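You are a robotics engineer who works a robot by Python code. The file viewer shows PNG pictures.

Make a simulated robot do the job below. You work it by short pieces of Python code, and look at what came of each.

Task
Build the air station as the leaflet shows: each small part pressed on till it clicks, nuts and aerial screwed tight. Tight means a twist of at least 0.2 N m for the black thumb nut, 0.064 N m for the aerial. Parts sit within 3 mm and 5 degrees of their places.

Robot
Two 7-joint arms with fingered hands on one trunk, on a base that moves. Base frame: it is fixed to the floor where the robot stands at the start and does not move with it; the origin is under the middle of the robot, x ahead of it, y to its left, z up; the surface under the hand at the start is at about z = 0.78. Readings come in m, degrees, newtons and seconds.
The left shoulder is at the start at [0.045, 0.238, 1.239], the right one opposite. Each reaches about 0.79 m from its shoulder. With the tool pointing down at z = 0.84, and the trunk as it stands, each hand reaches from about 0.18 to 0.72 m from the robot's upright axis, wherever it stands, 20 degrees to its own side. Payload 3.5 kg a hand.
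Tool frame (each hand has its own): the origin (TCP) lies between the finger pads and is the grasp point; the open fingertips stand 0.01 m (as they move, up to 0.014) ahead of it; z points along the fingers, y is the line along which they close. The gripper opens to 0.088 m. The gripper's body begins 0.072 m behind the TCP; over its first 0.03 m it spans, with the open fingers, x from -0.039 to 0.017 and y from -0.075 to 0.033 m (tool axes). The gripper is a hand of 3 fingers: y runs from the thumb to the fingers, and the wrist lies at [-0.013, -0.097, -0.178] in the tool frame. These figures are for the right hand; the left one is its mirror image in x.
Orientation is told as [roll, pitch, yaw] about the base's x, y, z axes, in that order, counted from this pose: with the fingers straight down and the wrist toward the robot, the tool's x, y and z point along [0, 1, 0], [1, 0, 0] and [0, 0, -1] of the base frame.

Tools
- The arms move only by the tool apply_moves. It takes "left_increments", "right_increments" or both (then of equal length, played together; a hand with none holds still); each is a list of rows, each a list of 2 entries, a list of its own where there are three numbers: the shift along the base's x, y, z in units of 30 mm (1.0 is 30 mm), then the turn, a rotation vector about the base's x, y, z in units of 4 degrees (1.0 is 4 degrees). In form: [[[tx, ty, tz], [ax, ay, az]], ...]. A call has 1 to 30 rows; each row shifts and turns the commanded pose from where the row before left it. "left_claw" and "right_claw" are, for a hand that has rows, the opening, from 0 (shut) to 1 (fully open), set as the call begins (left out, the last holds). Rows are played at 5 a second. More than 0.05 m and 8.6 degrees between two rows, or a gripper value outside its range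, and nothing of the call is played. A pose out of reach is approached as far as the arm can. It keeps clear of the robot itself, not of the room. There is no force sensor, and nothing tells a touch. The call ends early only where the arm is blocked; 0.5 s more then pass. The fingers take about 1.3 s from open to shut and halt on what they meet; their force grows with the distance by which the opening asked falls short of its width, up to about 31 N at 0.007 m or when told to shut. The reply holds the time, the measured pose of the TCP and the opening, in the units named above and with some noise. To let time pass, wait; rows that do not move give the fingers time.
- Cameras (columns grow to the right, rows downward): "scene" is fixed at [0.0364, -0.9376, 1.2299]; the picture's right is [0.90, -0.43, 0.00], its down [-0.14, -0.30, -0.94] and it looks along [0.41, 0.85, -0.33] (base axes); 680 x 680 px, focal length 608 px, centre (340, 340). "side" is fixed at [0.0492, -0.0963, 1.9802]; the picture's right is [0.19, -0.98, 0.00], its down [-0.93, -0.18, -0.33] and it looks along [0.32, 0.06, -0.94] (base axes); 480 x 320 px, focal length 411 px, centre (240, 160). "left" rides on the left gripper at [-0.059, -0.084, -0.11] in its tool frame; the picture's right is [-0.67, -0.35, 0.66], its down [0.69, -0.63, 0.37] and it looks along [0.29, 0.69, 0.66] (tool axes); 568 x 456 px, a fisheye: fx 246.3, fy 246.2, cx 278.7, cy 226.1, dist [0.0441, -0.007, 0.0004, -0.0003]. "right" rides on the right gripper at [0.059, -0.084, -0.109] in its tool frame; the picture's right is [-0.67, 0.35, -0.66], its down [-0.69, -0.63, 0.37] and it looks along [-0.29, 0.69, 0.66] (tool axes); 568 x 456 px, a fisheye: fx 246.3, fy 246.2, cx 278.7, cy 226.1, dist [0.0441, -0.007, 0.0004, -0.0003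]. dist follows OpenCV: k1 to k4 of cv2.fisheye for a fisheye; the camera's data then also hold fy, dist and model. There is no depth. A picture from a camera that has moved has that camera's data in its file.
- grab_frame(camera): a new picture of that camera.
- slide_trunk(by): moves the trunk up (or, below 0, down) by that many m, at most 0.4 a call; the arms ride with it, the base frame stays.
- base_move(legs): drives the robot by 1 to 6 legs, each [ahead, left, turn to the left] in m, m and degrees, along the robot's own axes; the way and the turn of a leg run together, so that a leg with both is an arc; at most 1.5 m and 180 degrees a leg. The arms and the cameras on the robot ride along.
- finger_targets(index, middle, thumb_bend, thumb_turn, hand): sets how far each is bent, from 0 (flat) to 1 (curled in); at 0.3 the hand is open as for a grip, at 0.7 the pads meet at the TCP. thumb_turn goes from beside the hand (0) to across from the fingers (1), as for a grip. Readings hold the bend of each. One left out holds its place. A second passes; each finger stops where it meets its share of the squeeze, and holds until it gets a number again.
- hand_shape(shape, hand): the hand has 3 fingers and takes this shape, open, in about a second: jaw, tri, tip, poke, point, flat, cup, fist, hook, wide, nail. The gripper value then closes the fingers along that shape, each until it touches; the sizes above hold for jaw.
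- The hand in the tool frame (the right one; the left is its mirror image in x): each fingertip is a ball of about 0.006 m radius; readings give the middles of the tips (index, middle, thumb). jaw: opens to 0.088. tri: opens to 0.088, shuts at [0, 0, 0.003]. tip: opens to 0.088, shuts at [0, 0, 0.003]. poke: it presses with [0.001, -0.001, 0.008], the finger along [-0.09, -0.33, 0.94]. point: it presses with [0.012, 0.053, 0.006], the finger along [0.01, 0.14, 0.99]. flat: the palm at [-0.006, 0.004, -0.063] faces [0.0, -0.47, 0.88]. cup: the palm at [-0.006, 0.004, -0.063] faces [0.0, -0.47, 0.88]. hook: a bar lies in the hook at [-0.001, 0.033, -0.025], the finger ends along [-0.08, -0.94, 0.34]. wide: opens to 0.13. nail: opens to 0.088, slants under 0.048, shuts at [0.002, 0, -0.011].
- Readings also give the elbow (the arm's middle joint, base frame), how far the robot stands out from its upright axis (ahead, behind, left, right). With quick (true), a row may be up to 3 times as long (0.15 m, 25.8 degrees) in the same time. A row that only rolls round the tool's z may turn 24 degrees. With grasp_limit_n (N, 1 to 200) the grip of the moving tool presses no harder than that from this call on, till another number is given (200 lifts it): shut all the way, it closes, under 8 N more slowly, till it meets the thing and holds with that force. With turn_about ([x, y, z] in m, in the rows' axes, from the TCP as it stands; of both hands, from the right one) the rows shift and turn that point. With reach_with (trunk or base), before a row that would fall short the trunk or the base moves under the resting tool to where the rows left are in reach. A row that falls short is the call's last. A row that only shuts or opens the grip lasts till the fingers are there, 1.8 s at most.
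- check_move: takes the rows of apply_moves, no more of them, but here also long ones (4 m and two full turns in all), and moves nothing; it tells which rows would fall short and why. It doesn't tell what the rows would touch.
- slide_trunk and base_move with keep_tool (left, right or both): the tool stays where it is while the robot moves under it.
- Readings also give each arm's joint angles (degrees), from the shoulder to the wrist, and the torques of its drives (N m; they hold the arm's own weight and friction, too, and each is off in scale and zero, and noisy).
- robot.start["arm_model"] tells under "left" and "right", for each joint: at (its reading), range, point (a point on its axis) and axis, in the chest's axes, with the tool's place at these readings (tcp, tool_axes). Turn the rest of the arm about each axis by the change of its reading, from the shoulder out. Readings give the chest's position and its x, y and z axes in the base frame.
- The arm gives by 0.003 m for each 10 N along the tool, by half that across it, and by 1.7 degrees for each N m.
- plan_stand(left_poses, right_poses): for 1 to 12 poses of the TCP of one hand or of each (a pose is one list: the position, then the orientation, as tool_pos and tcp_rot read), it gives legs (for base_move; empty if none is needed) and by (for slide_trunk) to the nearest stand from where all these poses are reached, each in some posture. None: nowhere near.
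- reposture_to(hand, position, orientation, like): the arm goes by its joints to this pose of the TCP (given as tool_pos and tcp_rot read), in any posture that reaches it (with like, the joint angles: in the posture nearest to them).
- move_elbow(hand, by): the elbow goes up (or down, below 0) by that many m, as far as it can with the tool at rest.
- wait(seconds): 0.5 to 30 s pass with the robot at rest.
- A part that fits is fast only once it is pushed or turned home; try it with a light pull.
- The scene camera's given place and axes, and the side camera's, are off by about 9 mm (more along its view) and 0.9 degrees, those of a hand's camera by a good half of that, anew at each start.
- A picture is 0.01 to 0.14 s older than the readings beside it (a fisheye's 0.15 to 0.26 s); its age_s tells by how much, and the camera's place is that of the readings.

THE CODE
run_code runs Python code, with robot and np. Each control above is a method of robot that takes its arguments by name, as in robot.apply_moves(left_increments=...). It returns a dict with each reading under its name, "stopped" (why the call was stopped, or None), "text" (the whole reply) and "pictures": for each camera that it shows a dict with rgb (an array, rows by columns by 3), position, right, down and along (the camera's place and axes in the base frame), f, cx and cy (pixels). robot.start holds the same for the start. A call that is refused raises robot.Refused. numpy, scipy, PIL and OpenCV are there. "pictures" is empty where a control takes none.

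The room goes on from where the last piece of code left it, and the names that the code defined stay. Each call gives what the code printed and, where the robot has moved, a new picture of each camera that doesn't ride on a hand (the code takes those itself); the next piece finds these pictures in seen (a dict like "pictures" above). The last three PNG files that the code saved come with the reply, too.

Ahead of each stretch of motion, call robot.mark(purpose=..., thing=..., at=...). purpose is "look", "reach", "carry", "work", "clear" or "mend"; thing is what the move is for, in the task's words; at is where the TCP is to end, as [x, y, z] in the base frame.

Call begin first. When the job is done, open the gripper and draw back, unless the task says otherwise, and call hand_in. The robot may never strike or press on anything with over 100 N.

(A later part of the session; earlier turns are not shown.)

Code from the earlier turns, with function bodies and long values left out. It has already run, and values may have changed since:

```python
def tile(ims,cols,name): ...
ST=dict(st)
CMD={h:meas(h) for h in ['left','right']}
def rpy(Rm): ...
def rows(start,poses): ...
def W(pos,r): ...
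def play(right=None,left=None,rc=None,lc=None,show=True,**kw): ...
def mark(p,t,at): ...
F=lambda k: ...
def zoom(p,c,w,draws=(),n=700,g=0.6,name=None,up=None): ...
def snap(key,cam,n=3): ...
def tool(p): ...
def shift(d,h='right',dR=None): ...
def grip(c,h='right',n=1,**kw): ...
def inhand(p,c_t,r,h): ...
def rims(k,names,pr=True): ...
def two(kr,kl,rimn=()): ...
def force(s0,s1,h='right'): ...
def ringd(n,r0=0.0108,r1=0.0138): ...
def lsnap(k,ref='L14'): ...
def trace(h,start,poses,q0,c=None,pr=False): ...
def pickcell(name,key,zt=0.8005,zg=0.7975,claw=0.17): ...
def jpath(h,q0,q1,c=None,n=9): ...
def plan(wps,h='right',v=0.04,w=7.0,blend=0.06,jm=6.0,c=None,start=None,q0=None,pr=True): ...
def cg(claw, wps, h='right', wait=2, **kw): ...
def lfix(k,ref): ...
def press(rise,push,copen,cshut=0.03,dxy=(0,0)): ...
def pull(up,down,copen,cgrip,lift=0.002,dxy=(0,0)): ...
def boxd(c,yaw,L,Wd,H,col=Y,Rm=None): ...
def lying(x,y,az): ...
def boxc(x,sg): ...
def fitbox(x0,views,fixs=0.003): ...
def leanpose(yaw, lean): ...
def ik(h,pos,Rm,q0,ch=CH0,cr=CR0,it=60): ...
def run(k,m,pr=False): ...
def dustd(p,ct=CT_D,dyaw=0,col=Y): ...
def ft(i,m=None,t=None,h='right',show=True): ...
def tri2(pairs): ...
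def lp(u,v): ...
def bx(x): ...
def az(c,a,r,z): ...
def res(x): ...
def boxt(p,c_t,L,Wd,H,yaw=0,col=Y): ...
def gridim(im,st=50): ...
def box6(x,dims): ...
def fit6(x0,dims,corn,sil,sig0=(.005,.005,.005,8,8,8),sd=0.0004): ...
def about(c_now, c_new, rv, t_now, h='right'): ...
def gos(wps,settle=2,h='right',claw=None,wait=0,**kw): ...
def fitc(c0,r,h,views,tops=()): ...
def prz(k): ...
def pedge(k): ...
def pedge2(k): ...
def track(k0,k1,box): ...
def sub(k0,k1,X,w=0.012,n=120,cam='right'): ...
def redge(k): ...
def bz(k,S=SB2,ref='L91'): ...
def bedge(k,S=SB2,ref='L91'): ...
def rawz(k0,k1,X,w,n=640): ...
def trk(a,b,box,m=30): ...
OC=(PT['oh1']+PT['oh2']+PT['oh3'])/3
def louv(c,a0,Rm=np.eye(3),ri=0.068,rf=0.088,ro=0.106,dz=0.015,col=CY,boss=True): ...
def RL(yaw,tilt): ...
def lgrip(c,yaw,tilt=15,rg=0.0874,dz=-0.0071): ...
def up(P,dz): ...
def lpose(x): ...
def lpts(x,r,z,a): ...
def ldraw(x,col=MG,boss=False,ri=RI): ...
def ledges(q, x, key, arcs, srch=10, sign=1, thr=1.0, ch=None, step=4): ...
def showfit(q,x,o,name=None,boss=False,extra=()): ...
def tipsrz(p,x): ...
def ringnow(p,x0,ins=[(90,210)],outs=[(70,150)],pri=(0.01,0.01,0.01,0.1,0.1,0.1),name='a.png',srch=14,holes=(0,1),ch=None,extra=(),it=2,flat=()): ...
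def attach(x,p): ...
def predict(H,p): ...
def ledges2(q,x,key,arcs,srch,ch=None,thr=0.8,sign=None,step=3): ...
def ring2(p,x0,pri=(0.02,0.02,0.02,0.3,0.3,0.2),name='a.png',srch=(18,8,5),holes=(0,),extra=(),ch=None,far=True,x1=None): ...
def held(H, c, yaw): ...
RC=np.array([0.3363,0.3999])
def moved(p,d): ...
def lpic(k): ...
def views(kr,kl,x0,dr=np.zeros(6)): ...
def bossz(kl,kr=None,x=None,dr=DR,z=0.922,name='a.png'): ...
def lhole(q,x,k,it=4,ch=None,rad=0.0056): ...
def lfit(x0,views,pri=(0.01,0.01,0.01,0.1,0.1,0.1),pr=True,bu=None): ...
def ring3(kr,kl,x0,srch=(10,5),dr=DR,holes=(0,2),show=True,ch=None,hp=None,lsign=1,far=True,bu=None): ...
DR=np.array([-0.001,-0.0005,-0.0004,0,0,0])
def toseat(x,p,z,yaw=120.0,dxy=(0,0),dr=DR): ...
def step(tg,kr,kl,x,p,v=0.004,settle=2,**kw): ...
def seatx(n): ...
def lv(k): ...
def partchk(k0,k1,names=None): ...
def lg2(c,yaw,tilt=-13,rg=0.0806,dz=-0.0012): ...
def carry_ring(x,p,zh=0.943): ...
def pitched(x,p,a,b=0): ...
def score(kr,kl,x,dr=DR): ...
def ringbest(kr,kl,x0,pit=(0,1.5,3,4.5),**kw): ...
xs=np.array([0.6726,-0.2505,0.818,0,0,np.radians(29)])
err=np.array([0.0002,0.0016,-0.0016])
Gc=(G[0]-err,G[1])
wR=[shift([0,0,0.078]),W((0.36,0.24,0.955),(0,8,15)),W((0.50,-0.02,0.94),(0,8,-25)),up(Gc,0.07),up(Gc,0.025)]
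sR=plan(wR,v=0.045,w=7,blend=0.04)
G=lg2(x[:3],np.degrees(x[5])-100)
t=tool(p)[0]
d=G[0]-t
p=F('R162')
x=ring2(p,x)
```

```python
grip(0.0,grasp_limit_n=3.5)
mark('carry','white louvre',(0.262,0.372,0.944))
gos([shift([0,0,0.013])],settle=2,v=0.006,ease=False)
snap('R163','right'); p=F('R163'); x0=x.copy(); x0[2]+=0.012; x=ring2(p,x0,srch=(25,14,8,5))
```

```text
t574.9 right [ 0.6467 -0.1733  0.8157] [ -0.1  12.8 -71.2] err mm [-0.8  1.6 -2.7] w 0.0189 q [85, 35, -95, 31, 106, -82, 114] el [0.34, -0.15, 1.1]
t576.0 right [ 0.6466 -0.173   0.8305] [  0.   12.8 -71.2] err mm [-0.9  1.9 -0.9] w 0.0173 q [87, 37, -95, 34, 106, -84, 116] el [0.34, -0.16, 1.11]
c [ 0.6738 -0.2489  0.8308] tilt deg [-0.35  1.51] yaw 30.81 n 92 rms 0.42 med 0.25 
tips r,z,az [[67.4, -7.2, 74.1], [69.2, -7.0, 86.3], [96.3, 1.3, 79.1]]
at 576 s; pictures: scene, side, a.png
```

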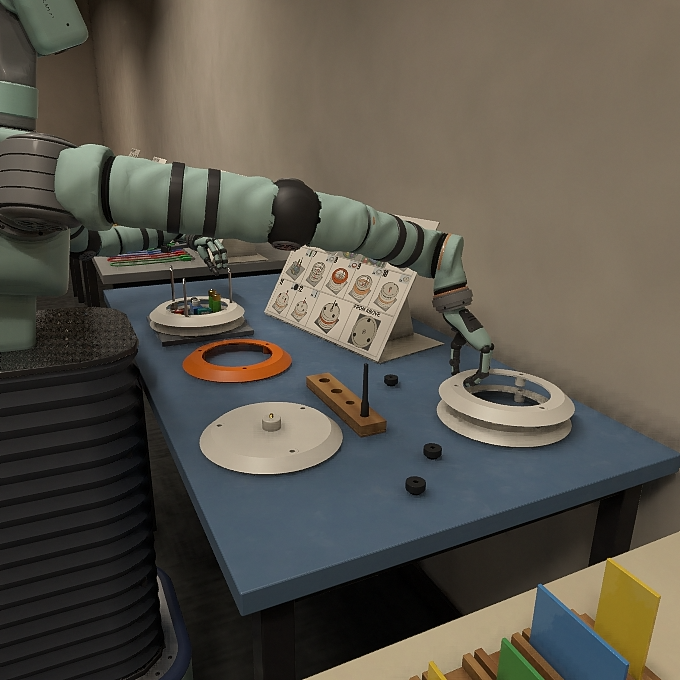

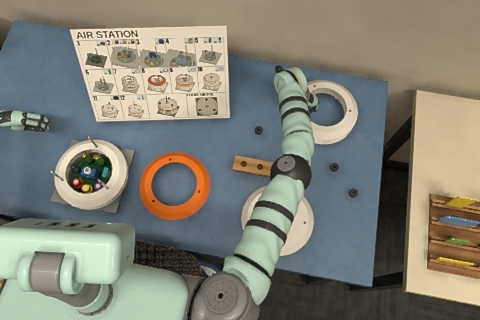

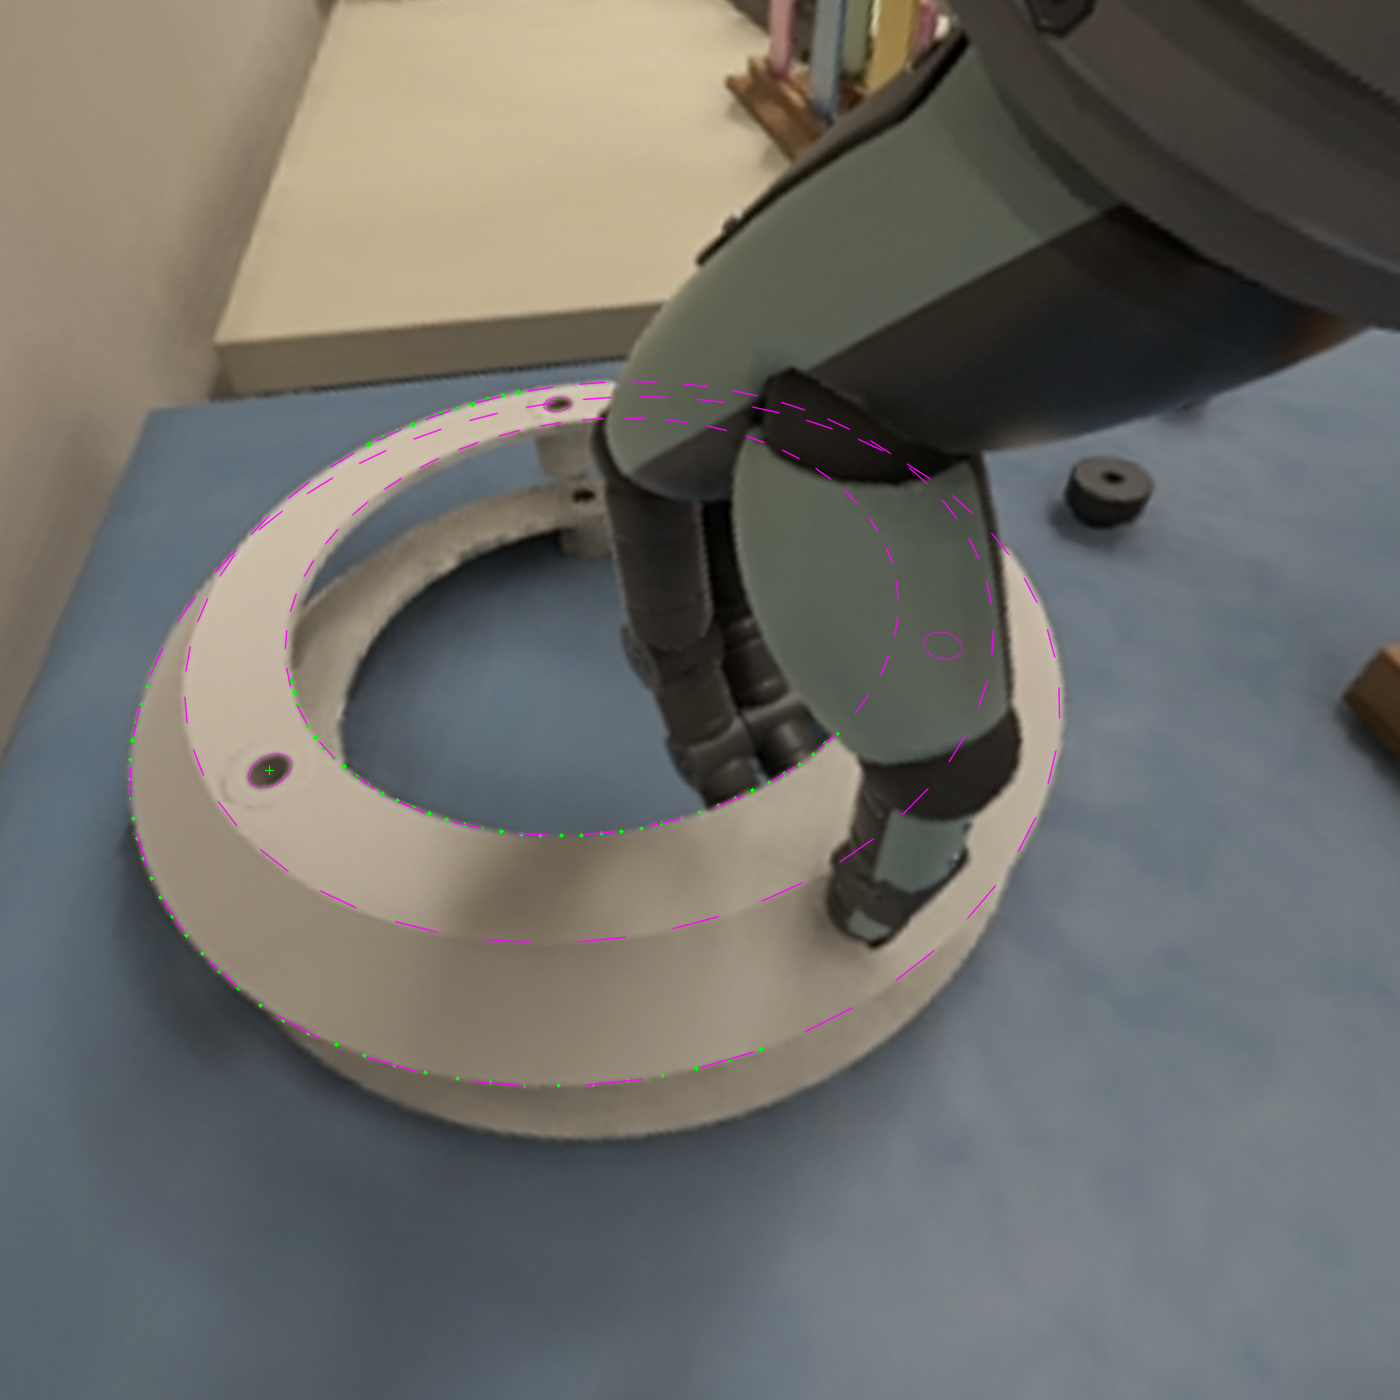

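```python
H,sR,ok=carry_ring(pitched(x,p,2.0),p)
if ok:
    mark('carry','white louvre',sR[-1][0])
    play(right=sR+[sR[-1]]*2)
    snap('R164','right'); snap('L123','left'); p=F('R164'); x=ringbest('R164','L123',predict(H,moved(p,DR)),pit=(-2,-1,0,1.5,3),dr=DR); x=ring3('R164','L123',x,srch=(6,4),dr=DR); bossz('L123','R164',x,dr=DR,z=0.922)
```

```text
rows 31 q2 max 61 q range [87, 0, -95, 33, 103, -92, 115] [118, 61, -82, 115, 112, -84, 130] end [117, 0, -83, 93, 105, -91, 130] ikerr 0.0001 elbow z min 1.11 end el [0.31 0.08 1.21]
every row is in reach
right fingertips at the last pose, as now bent (base frame): [[0.271, 0.382, 0.936], [0.274, 0.368, 0.936], [0.246, 0.367, 0.944]]
t584.0 right [0.2612 0.3731 0.9423] [ 1.5 14.8 18. ] err mm [ 0.9  1.7 -1.6] w 0.0149 q [116, 0, -82, 93, 105, -93, 131] el [0.31, 0.07, 1.21]
best (105, 1.5)
c [0.3346 0.3987 0.9437] tilt deg [1.46 0.56] yaw 120.22 n 125 rms 0.52 med 0.29 
A boss-rod mm [-2.1 -0.9 12.5]  B boss-rod mm [-1.6 -0.9  9. ]  C boss-rod mm [-1.9 -0.4  9.6]
at 584 s; pictures: scene, side, b.png, c.png, a.png
```

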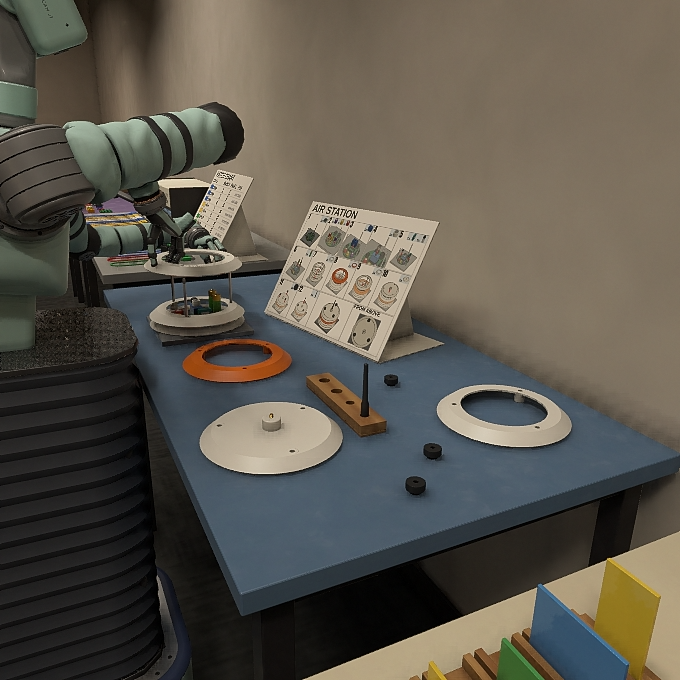

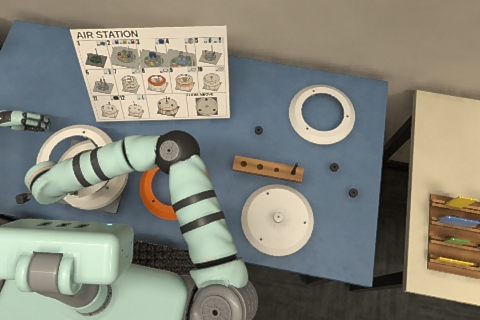

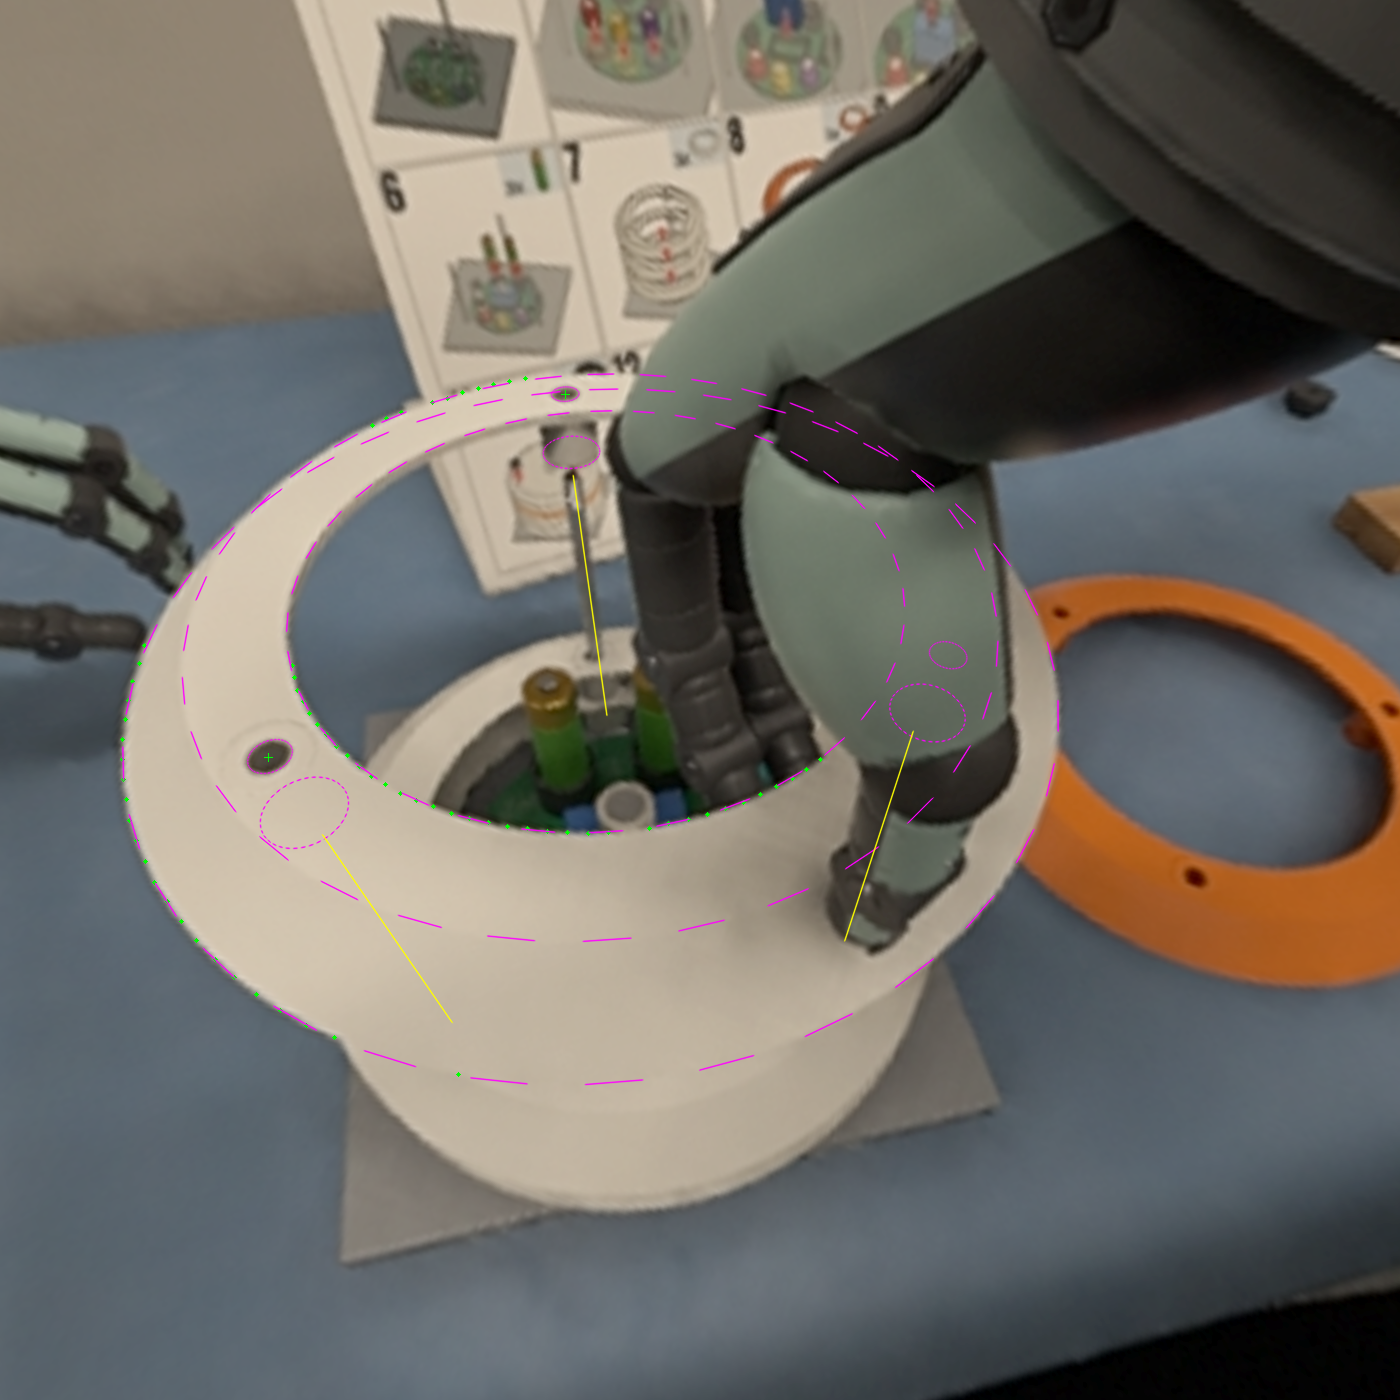

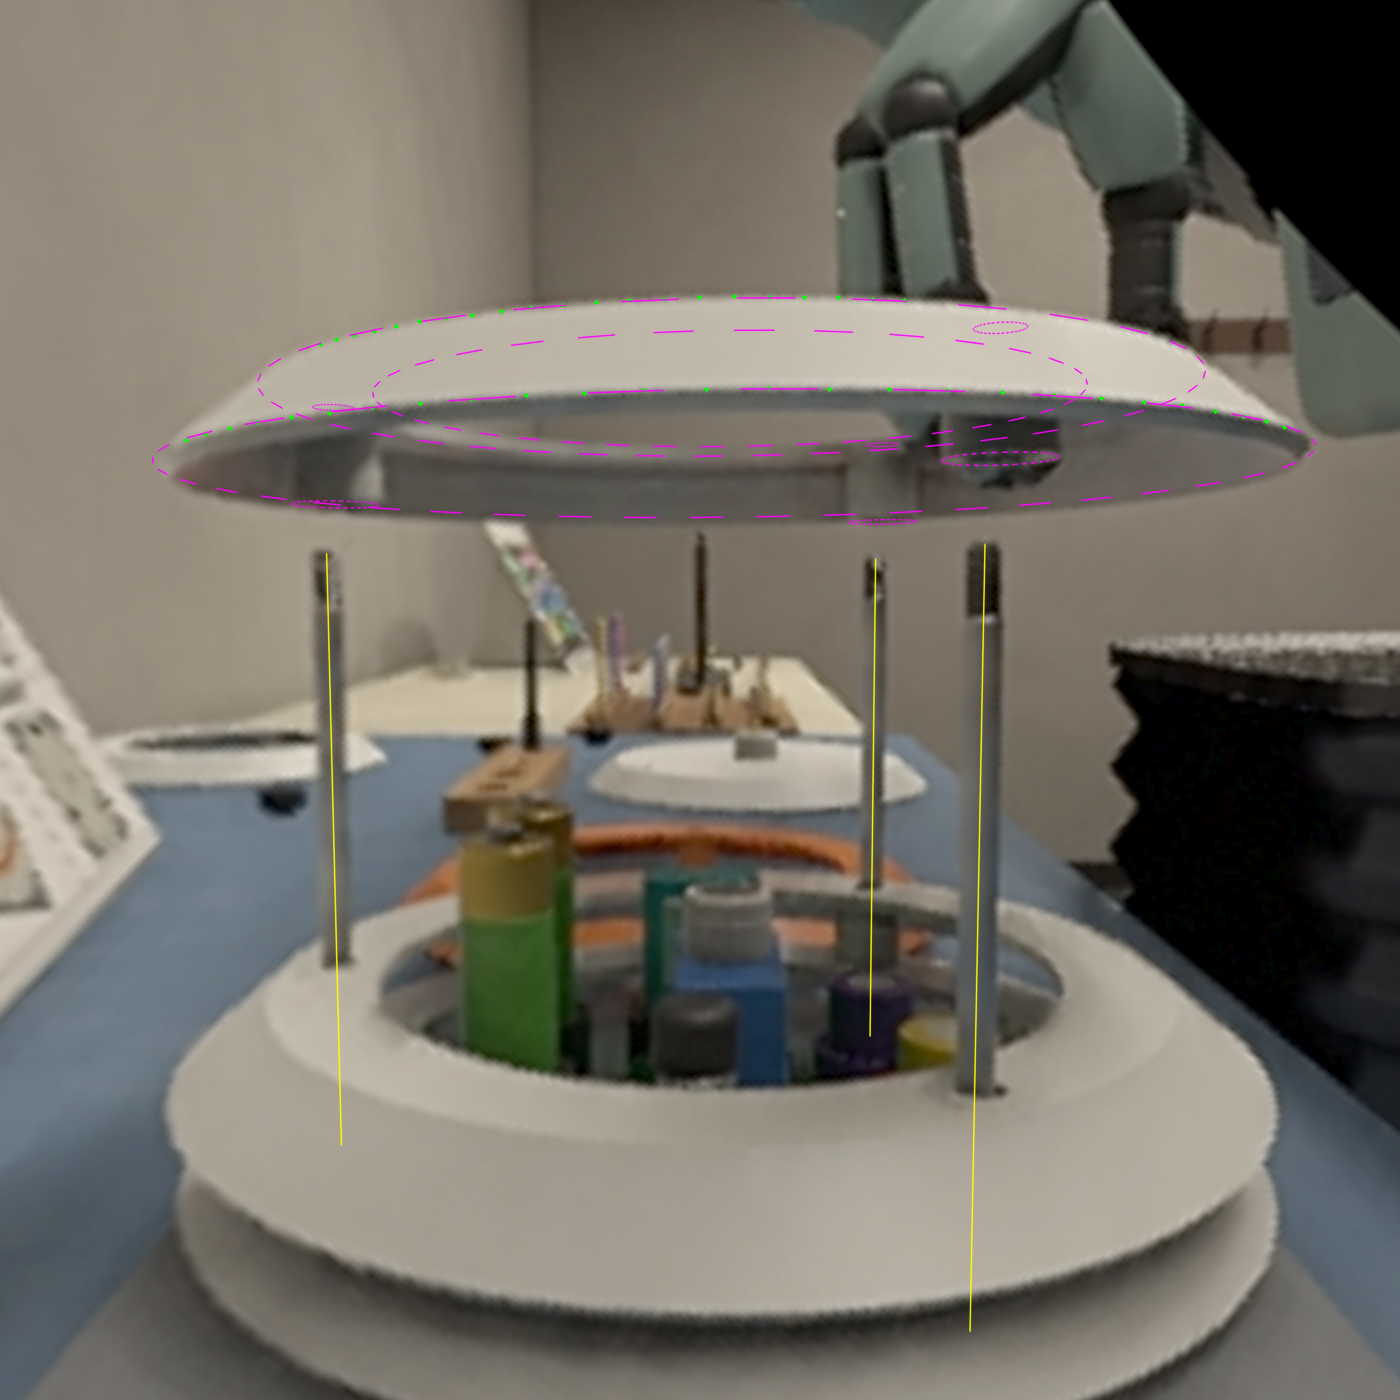

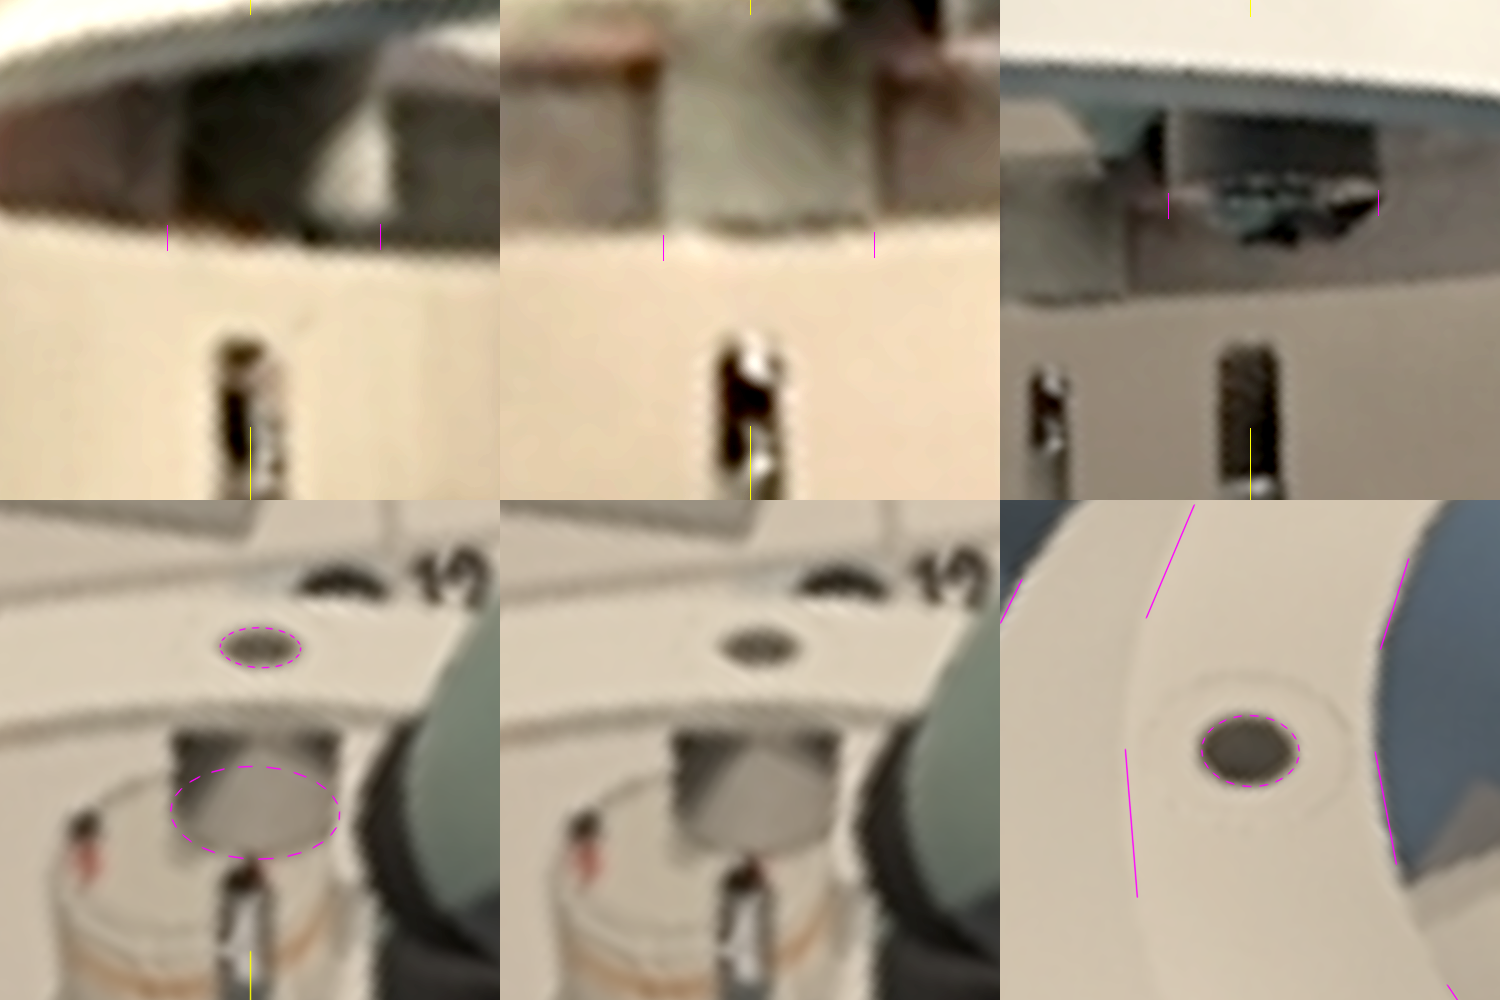

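```python
x,p=step(toseat(x,p,0.9355),'R165','L124',x,p); bossz('L124','R165',x,dr=DR,z=0.917)
```

```text
t585.1 right [0.2625 0.3736 0.934 ] [-0.1 14.5 17.6] err mm [ 0.6  0.7 -1.7] w 0.0149 q [116, -2, -83, 91, 105, -94, 130] el [0.3, 0.08, 1.21]
force [-0.2  2.1 -2.4]
c [0.3365 0.4004 0.935 ] tilt deg [ 0.06 -0.02] yaw 120.47 n 127 rms 0.70 med 0.45 
A boss-rod mm [-0.4  0.2  1.8]  B boss-rod mm [0.7 0.2 1.6]  C boss-rod mm [0.2 1.1 1.7]
at 585 s; pictures: scene, side, a.png
```

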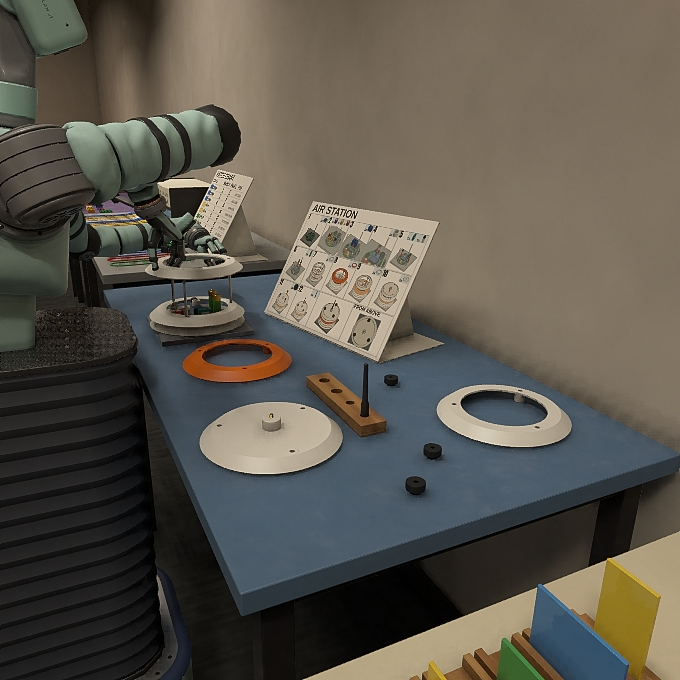

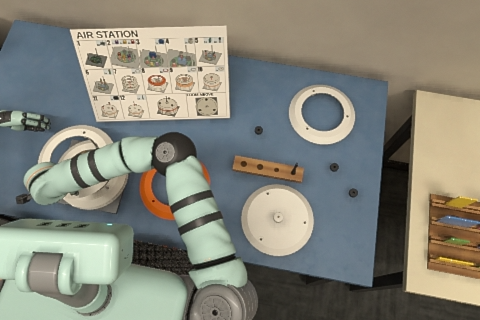

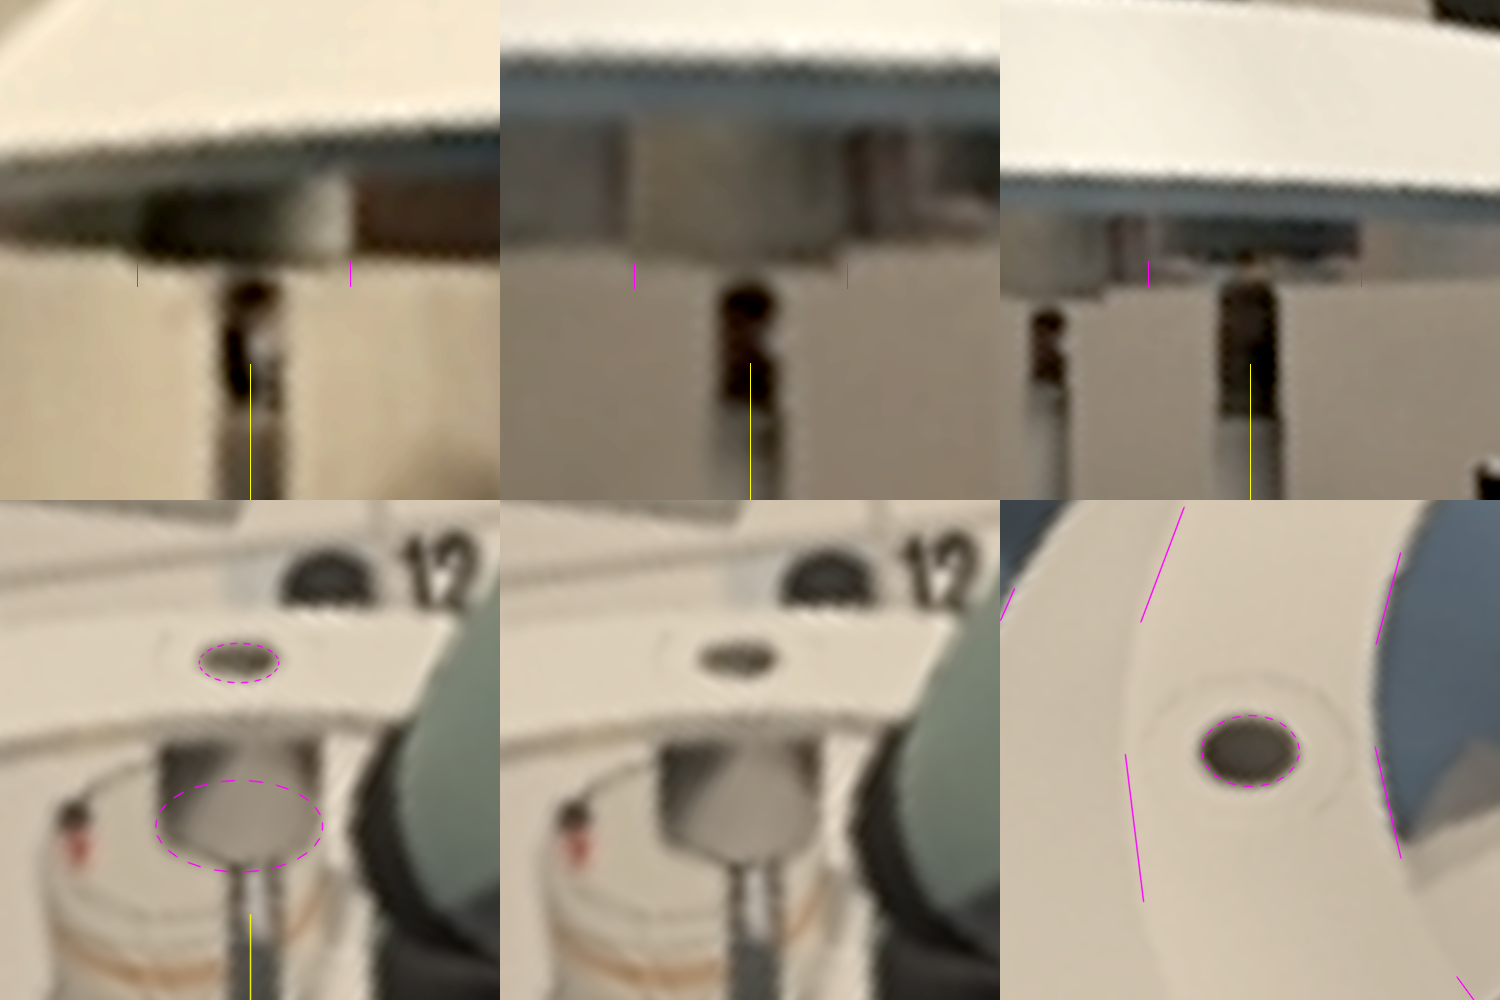

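```python
s0=dict(ST); H=attach(x,moved(p,DR))
t1=toseat(x,p,0.9345,yaw=119.85,dxy=(0,-0.0002)); 
gos([t1,up(t1,-0.010)],settle=1,v=0.003,w=0.5,ease=False,blend=0.0005); print(force(s0,ST).round(1))
snap('R166','right'); snap('L125','left'); p=F('R166'); x=ring3('R166','L125',predict(H,moved(p,DR)),dr=DR,show=False); bossz('L125','R166',x,dr=DR,z=0.912)
```

```text
t586.4 right [0.2612 0.3745 0.925 ] [-0.1 14.8 17.1] err mm [-0.2  1.5 -0.3] w 0.0149 q [114, -3, -83, 91, 104, -96, 132] el [0.31, 0.08, 1.19]
[ 0.7 -0.9  2.1]
c [0.3355 0.3996 0.9259] tilt deg [-0.15 -0.11] yaw 120.06 n 130 rms 0.49 med 0.21 
A boss-rod mm [-0.8 -0.4 -7.7]  B boss-rod mm [-0.7 -0.4 -7.3]  C boss-rod mm [-0.8 -0.3 -7.3]
at 586 s; pictures: scene, side, a.png
```

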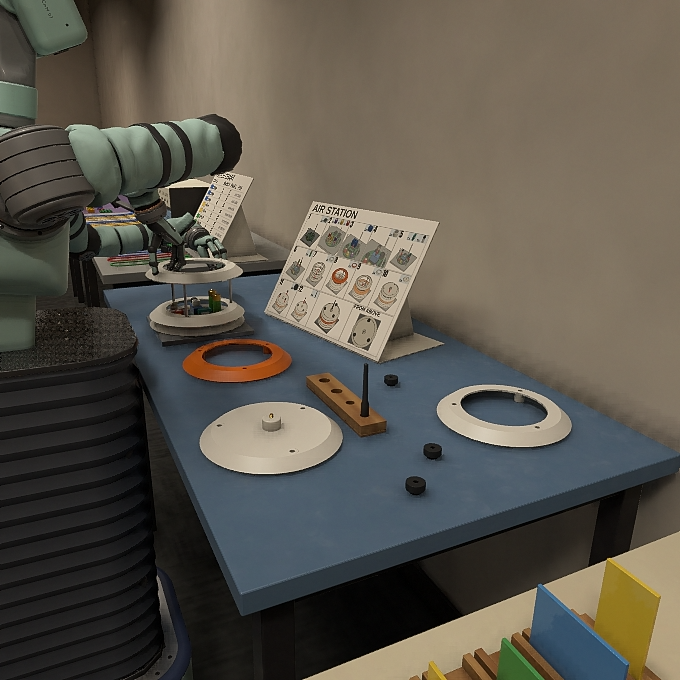

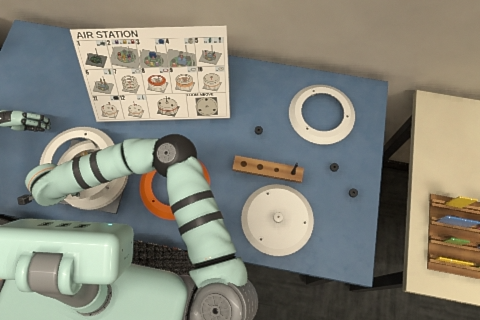

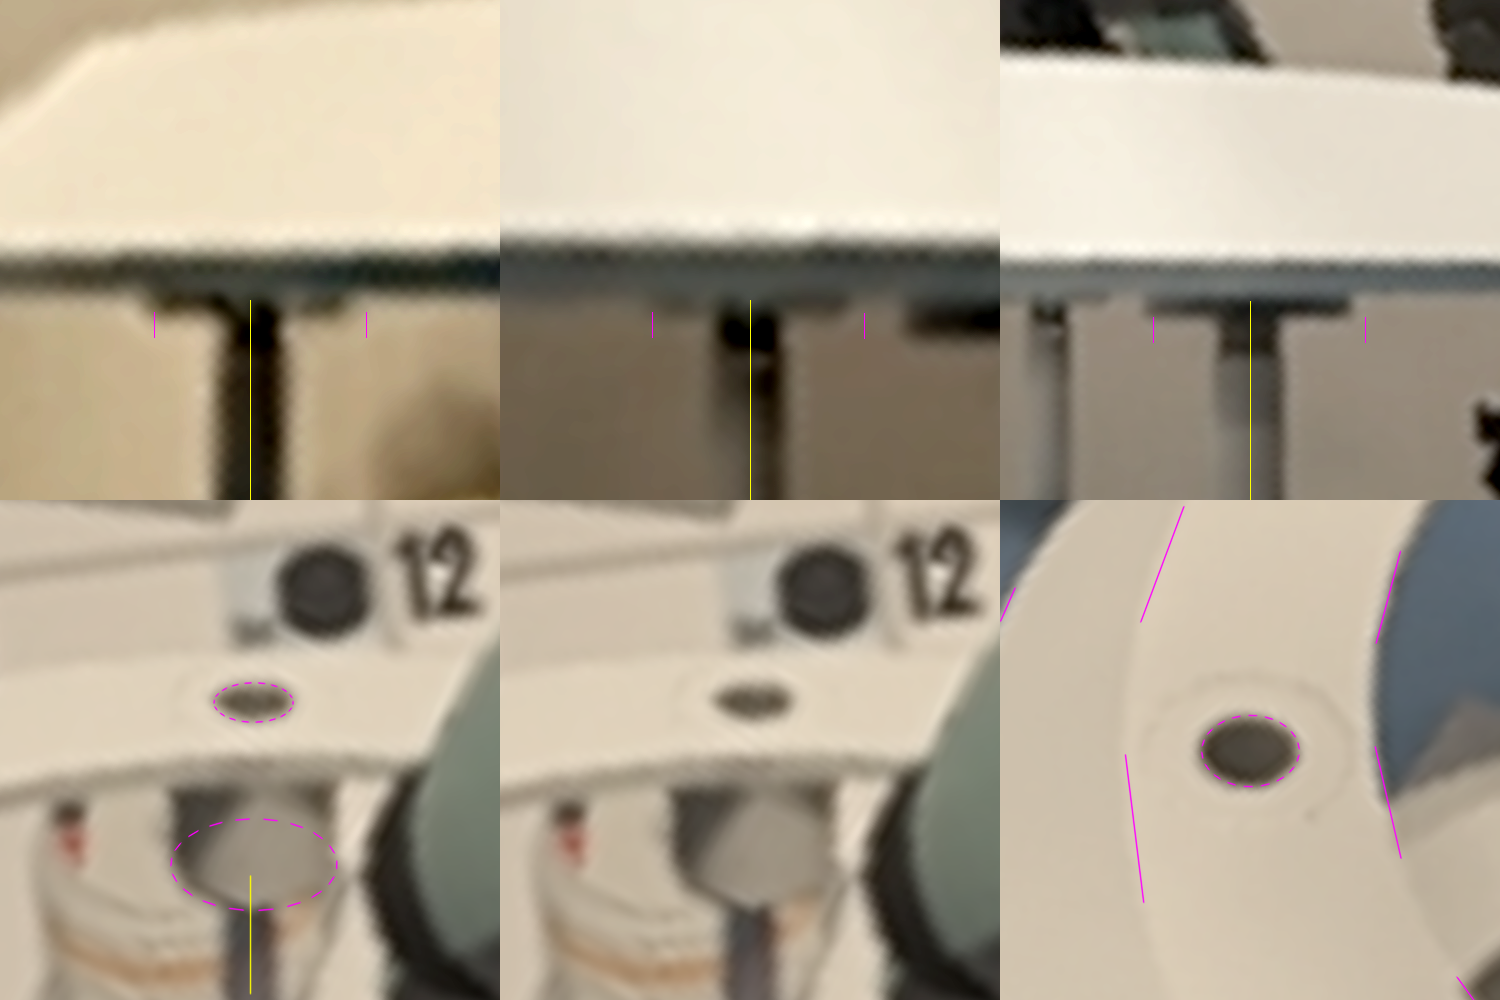

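```python
tg=toseat(x,p,0.8505,dxy=(-0.0003,0.0)); mark('carry','white louvre',tg[0])
x,p=step(tg,'R167','L126',x,p,v=0.008,settle=1)
tile([zoom(moved(p,DR),0.5*x[:3]+0.5*tool(p)[0],0.28,ldraw(x),n=750,g=0.8)['im'],zoom(lpic('L126'),np.array([*RC,0.85]),0.26,ldraw(seatx(3)),n=750,g=0.8)['im']],2,'a.png')
```

```text
t588.7 right [0.2616 0.3736 0.8494] [ 0.2 14.7 16.6] err mm [-0.3  0.2 -0.6] w 0.0149 q [108, -7, -92, 87, 94, -88, 132] el [0.31, 0.09, 1.15]
force [ 0.4 -0.2  0.2]
c [0.3351 0.3993 0.8506] tilt deg [ 1.32 -0.31] yaw 119.33 n 92 rms 0.82 med 0.32 
A boss-rod mm [ -0.3   0.3 -81.3]  B boss-rod mm [ -1.8   0.4 -84.4]  C boss-rod mm [ -1.1  -1.  -82.3]
at 589 s; pictures: scene, side, a.png
```

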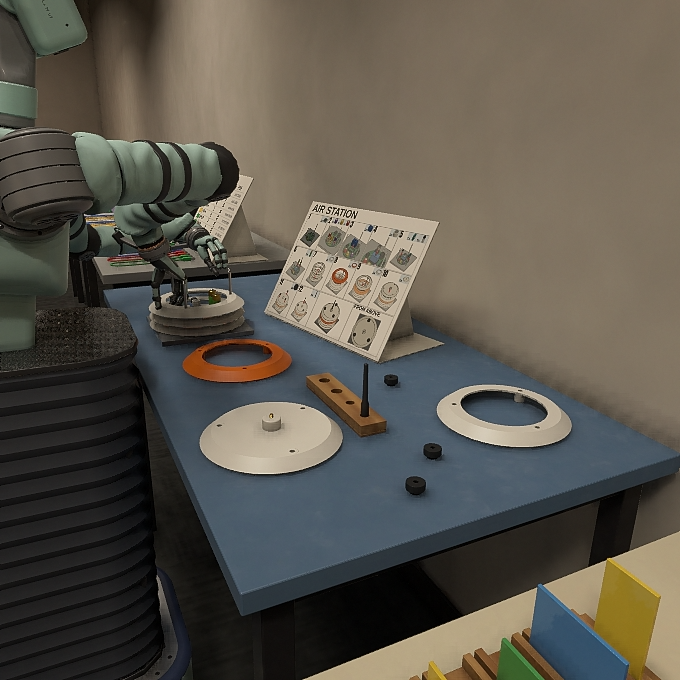

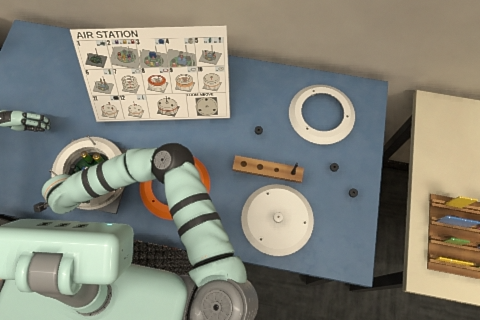

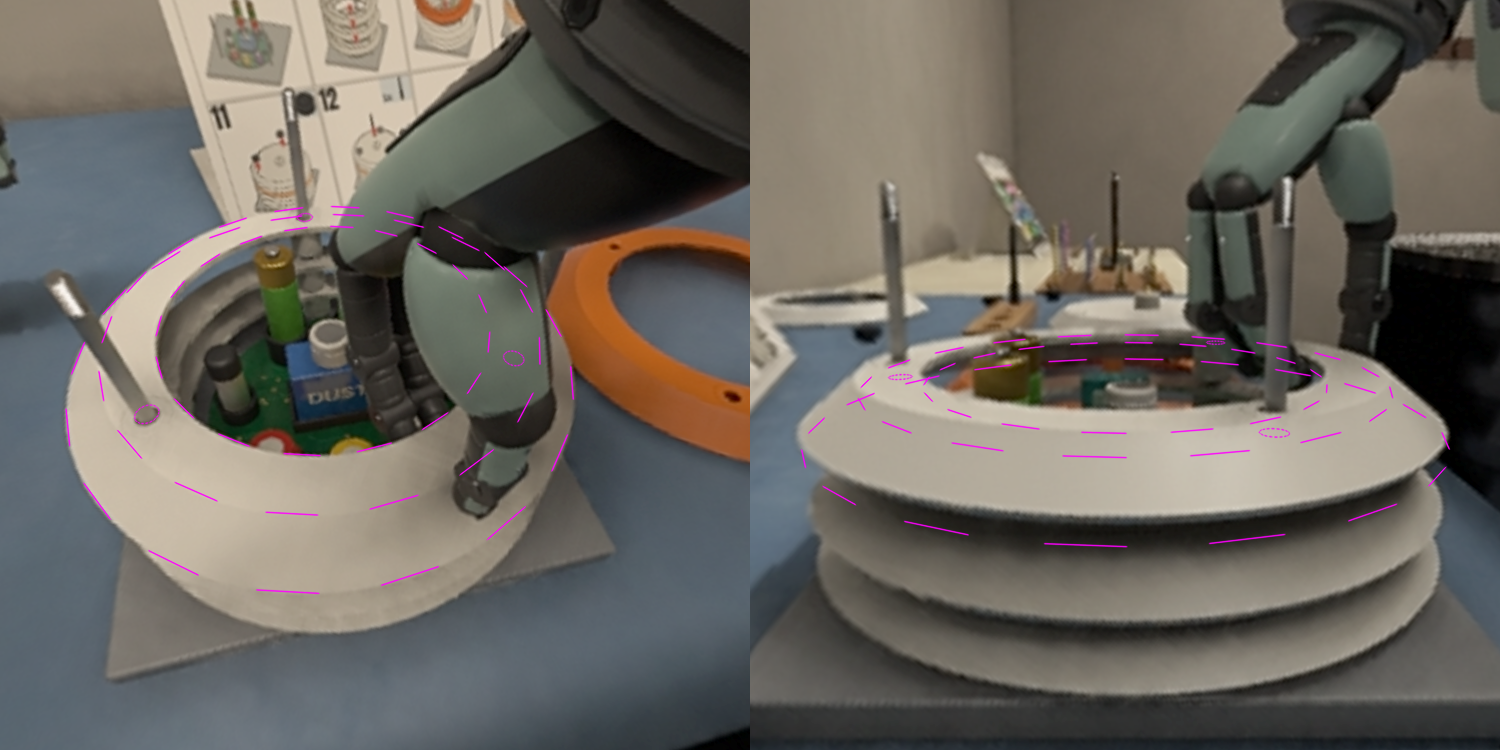

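```python
snap('R168','right'); snap('L127','left'); p=F('R168')
xx=x.copy(); x=ringbest('R168','L127',xx,pit=(0,1.5,3),dr=DR); x=ring3('R168','L127',x,srch=(14,8,5),dr=DR,show=False)
tile([zoom(moved(p,DR),0.5*x[:3]+0.5*tool(p)[0],0.28,ldraw(x),n=750,g=0.8)['im'],zoom(lpic('L127'),np.array([*RC,0.85]),0.26,ldraw(seatx(3)),n=750,g=0.8)['im']],2,'a.png'); print(ST['right_tool_pos'],tool(p)[0])
```

```text
best (56, 0)
c [0.3345 0.3987 0.8516] tilt deg [ 2.24 -0.27] yaw 120.26 n 119 rms 1.53 med 1.07 
A boss-rod mm [ -2.   -0.6 -79.2]  B boss-rod mm [ -1.3  -0.5 -84.5]  C boss-rod mm [ -1.7  -0.1 -81.3]  
[0.2616, 0.3736, 0.8494] [0.261  0.3743 0.849 ]
at 589 s; pictures: a.png
```

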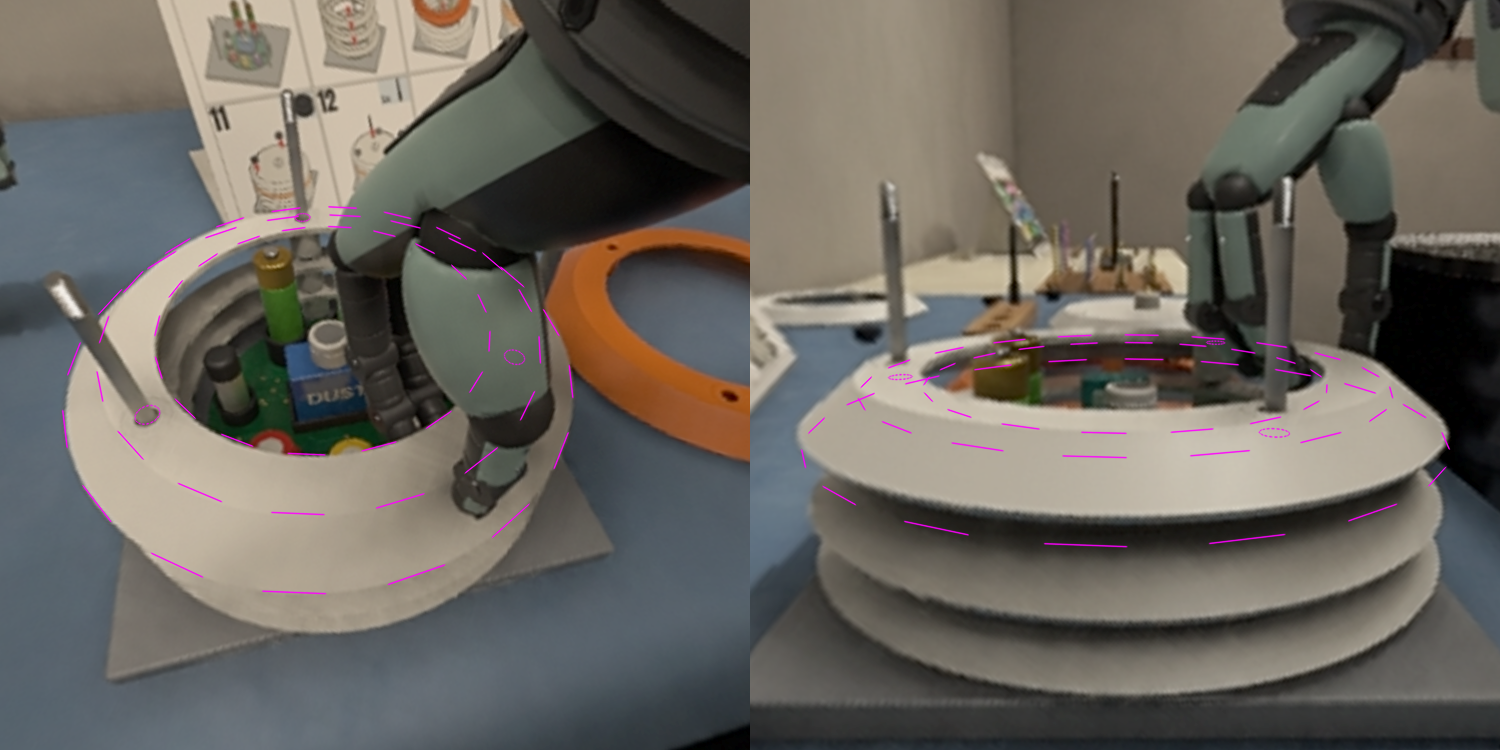

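```python
tg=toseat(x,p,0.8495,dxy=(-0.0008,-0.0005)); print(tg[0]-CMD['right'][0],rpy(tg[1]))
gos([tg],settle=0,v=0.003,w=1.2,ease=False)
mark('clear','white louvre',CMD['right'][0]+[0,0,0.09])
play(right=[shift([0,0,0.0]),shift([0,0,0.001]),shift([0,0,0.003])],rc=0.42,grasp_limit_n=200,show=False)
gos([shift([0.001,0,0.028])],settle=1,v=0.009,ease=False)
snap('R169','right'); snap('L128','left'); p=F('R169'); x=ring3('R169','L128',seatx(3),dr=DR,show=False)
zoom(lpic('L128'),np.array([*RC,0.85]),0.26,ldraw(seatx(3)),n=1000,g=0.8,name='b.png');
G=lg2(OC,142.9-100); print(G[0],rpy(G[1]))
wR=[shift([0,0,0.055]),W((0.275,0.28,0.94),(0,13,26)),up(G,0.08),up(G,0.025),G]
sR=plan(wR,v=0.04,w=7,blend=0.04); t=robot.check_move(right_increments=rows(CMD['right'],wR))['text'][:500]; print(t)
```

```text
[ 0.0008  0.0009 -0.0008] [-2.0212 15.5663 16.3612]
t589.6 right [0.2621 0.3756 0.8484] [-2.  15.6 16.2] err mm [-0.6  1.3 -0.8] w 0.0143 q [107, -9, -91, 85, 96, -91, 130] el [0.3, 0.1, 1.14]
t592.6 right [0.2624 0.3763 0.8789] [-2.1 15.5 16. ] err mm [-1.3  2.  -1.3] w 0.0353 q [108, -7, -86, 86, 100, -96, 131] el [0.3, 0.09, 1.16]
c [0.3364 0.4008 0.8501] tilt deg [0.14 0.02] yaw 119.57 n 131 rms 1.11 med 0.65 
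A boss-rod mm [  0.6   1.2 -83. ]  B boss-rod mm [ -0.4   1.2 -83.3]  C boss-rod mm [  0.1   0.3 -83.2]  
[0.2942 0.1008 0.7982] [ 0.  13.  42.9]
rows 19 q2 max 50 q range [73, -7, -90, 86, 61, -99, 90] [113, 50, -82, 138, 105, -80, 131] end [73, 47, -90, 132, 61, -80, 90] ikerr 0.0001 elbow z min 1.07 end el [ 0.3  -0.22  1.07]
every row is in reach
right fingertips at the last pose, as now bent (base frame): [[0.307, 0.121, 0.789], [0.317, 0.111, 0.789], [0.275, 0.085, 0.8]]
at 593 s; pictures: scene, side, b.png
```

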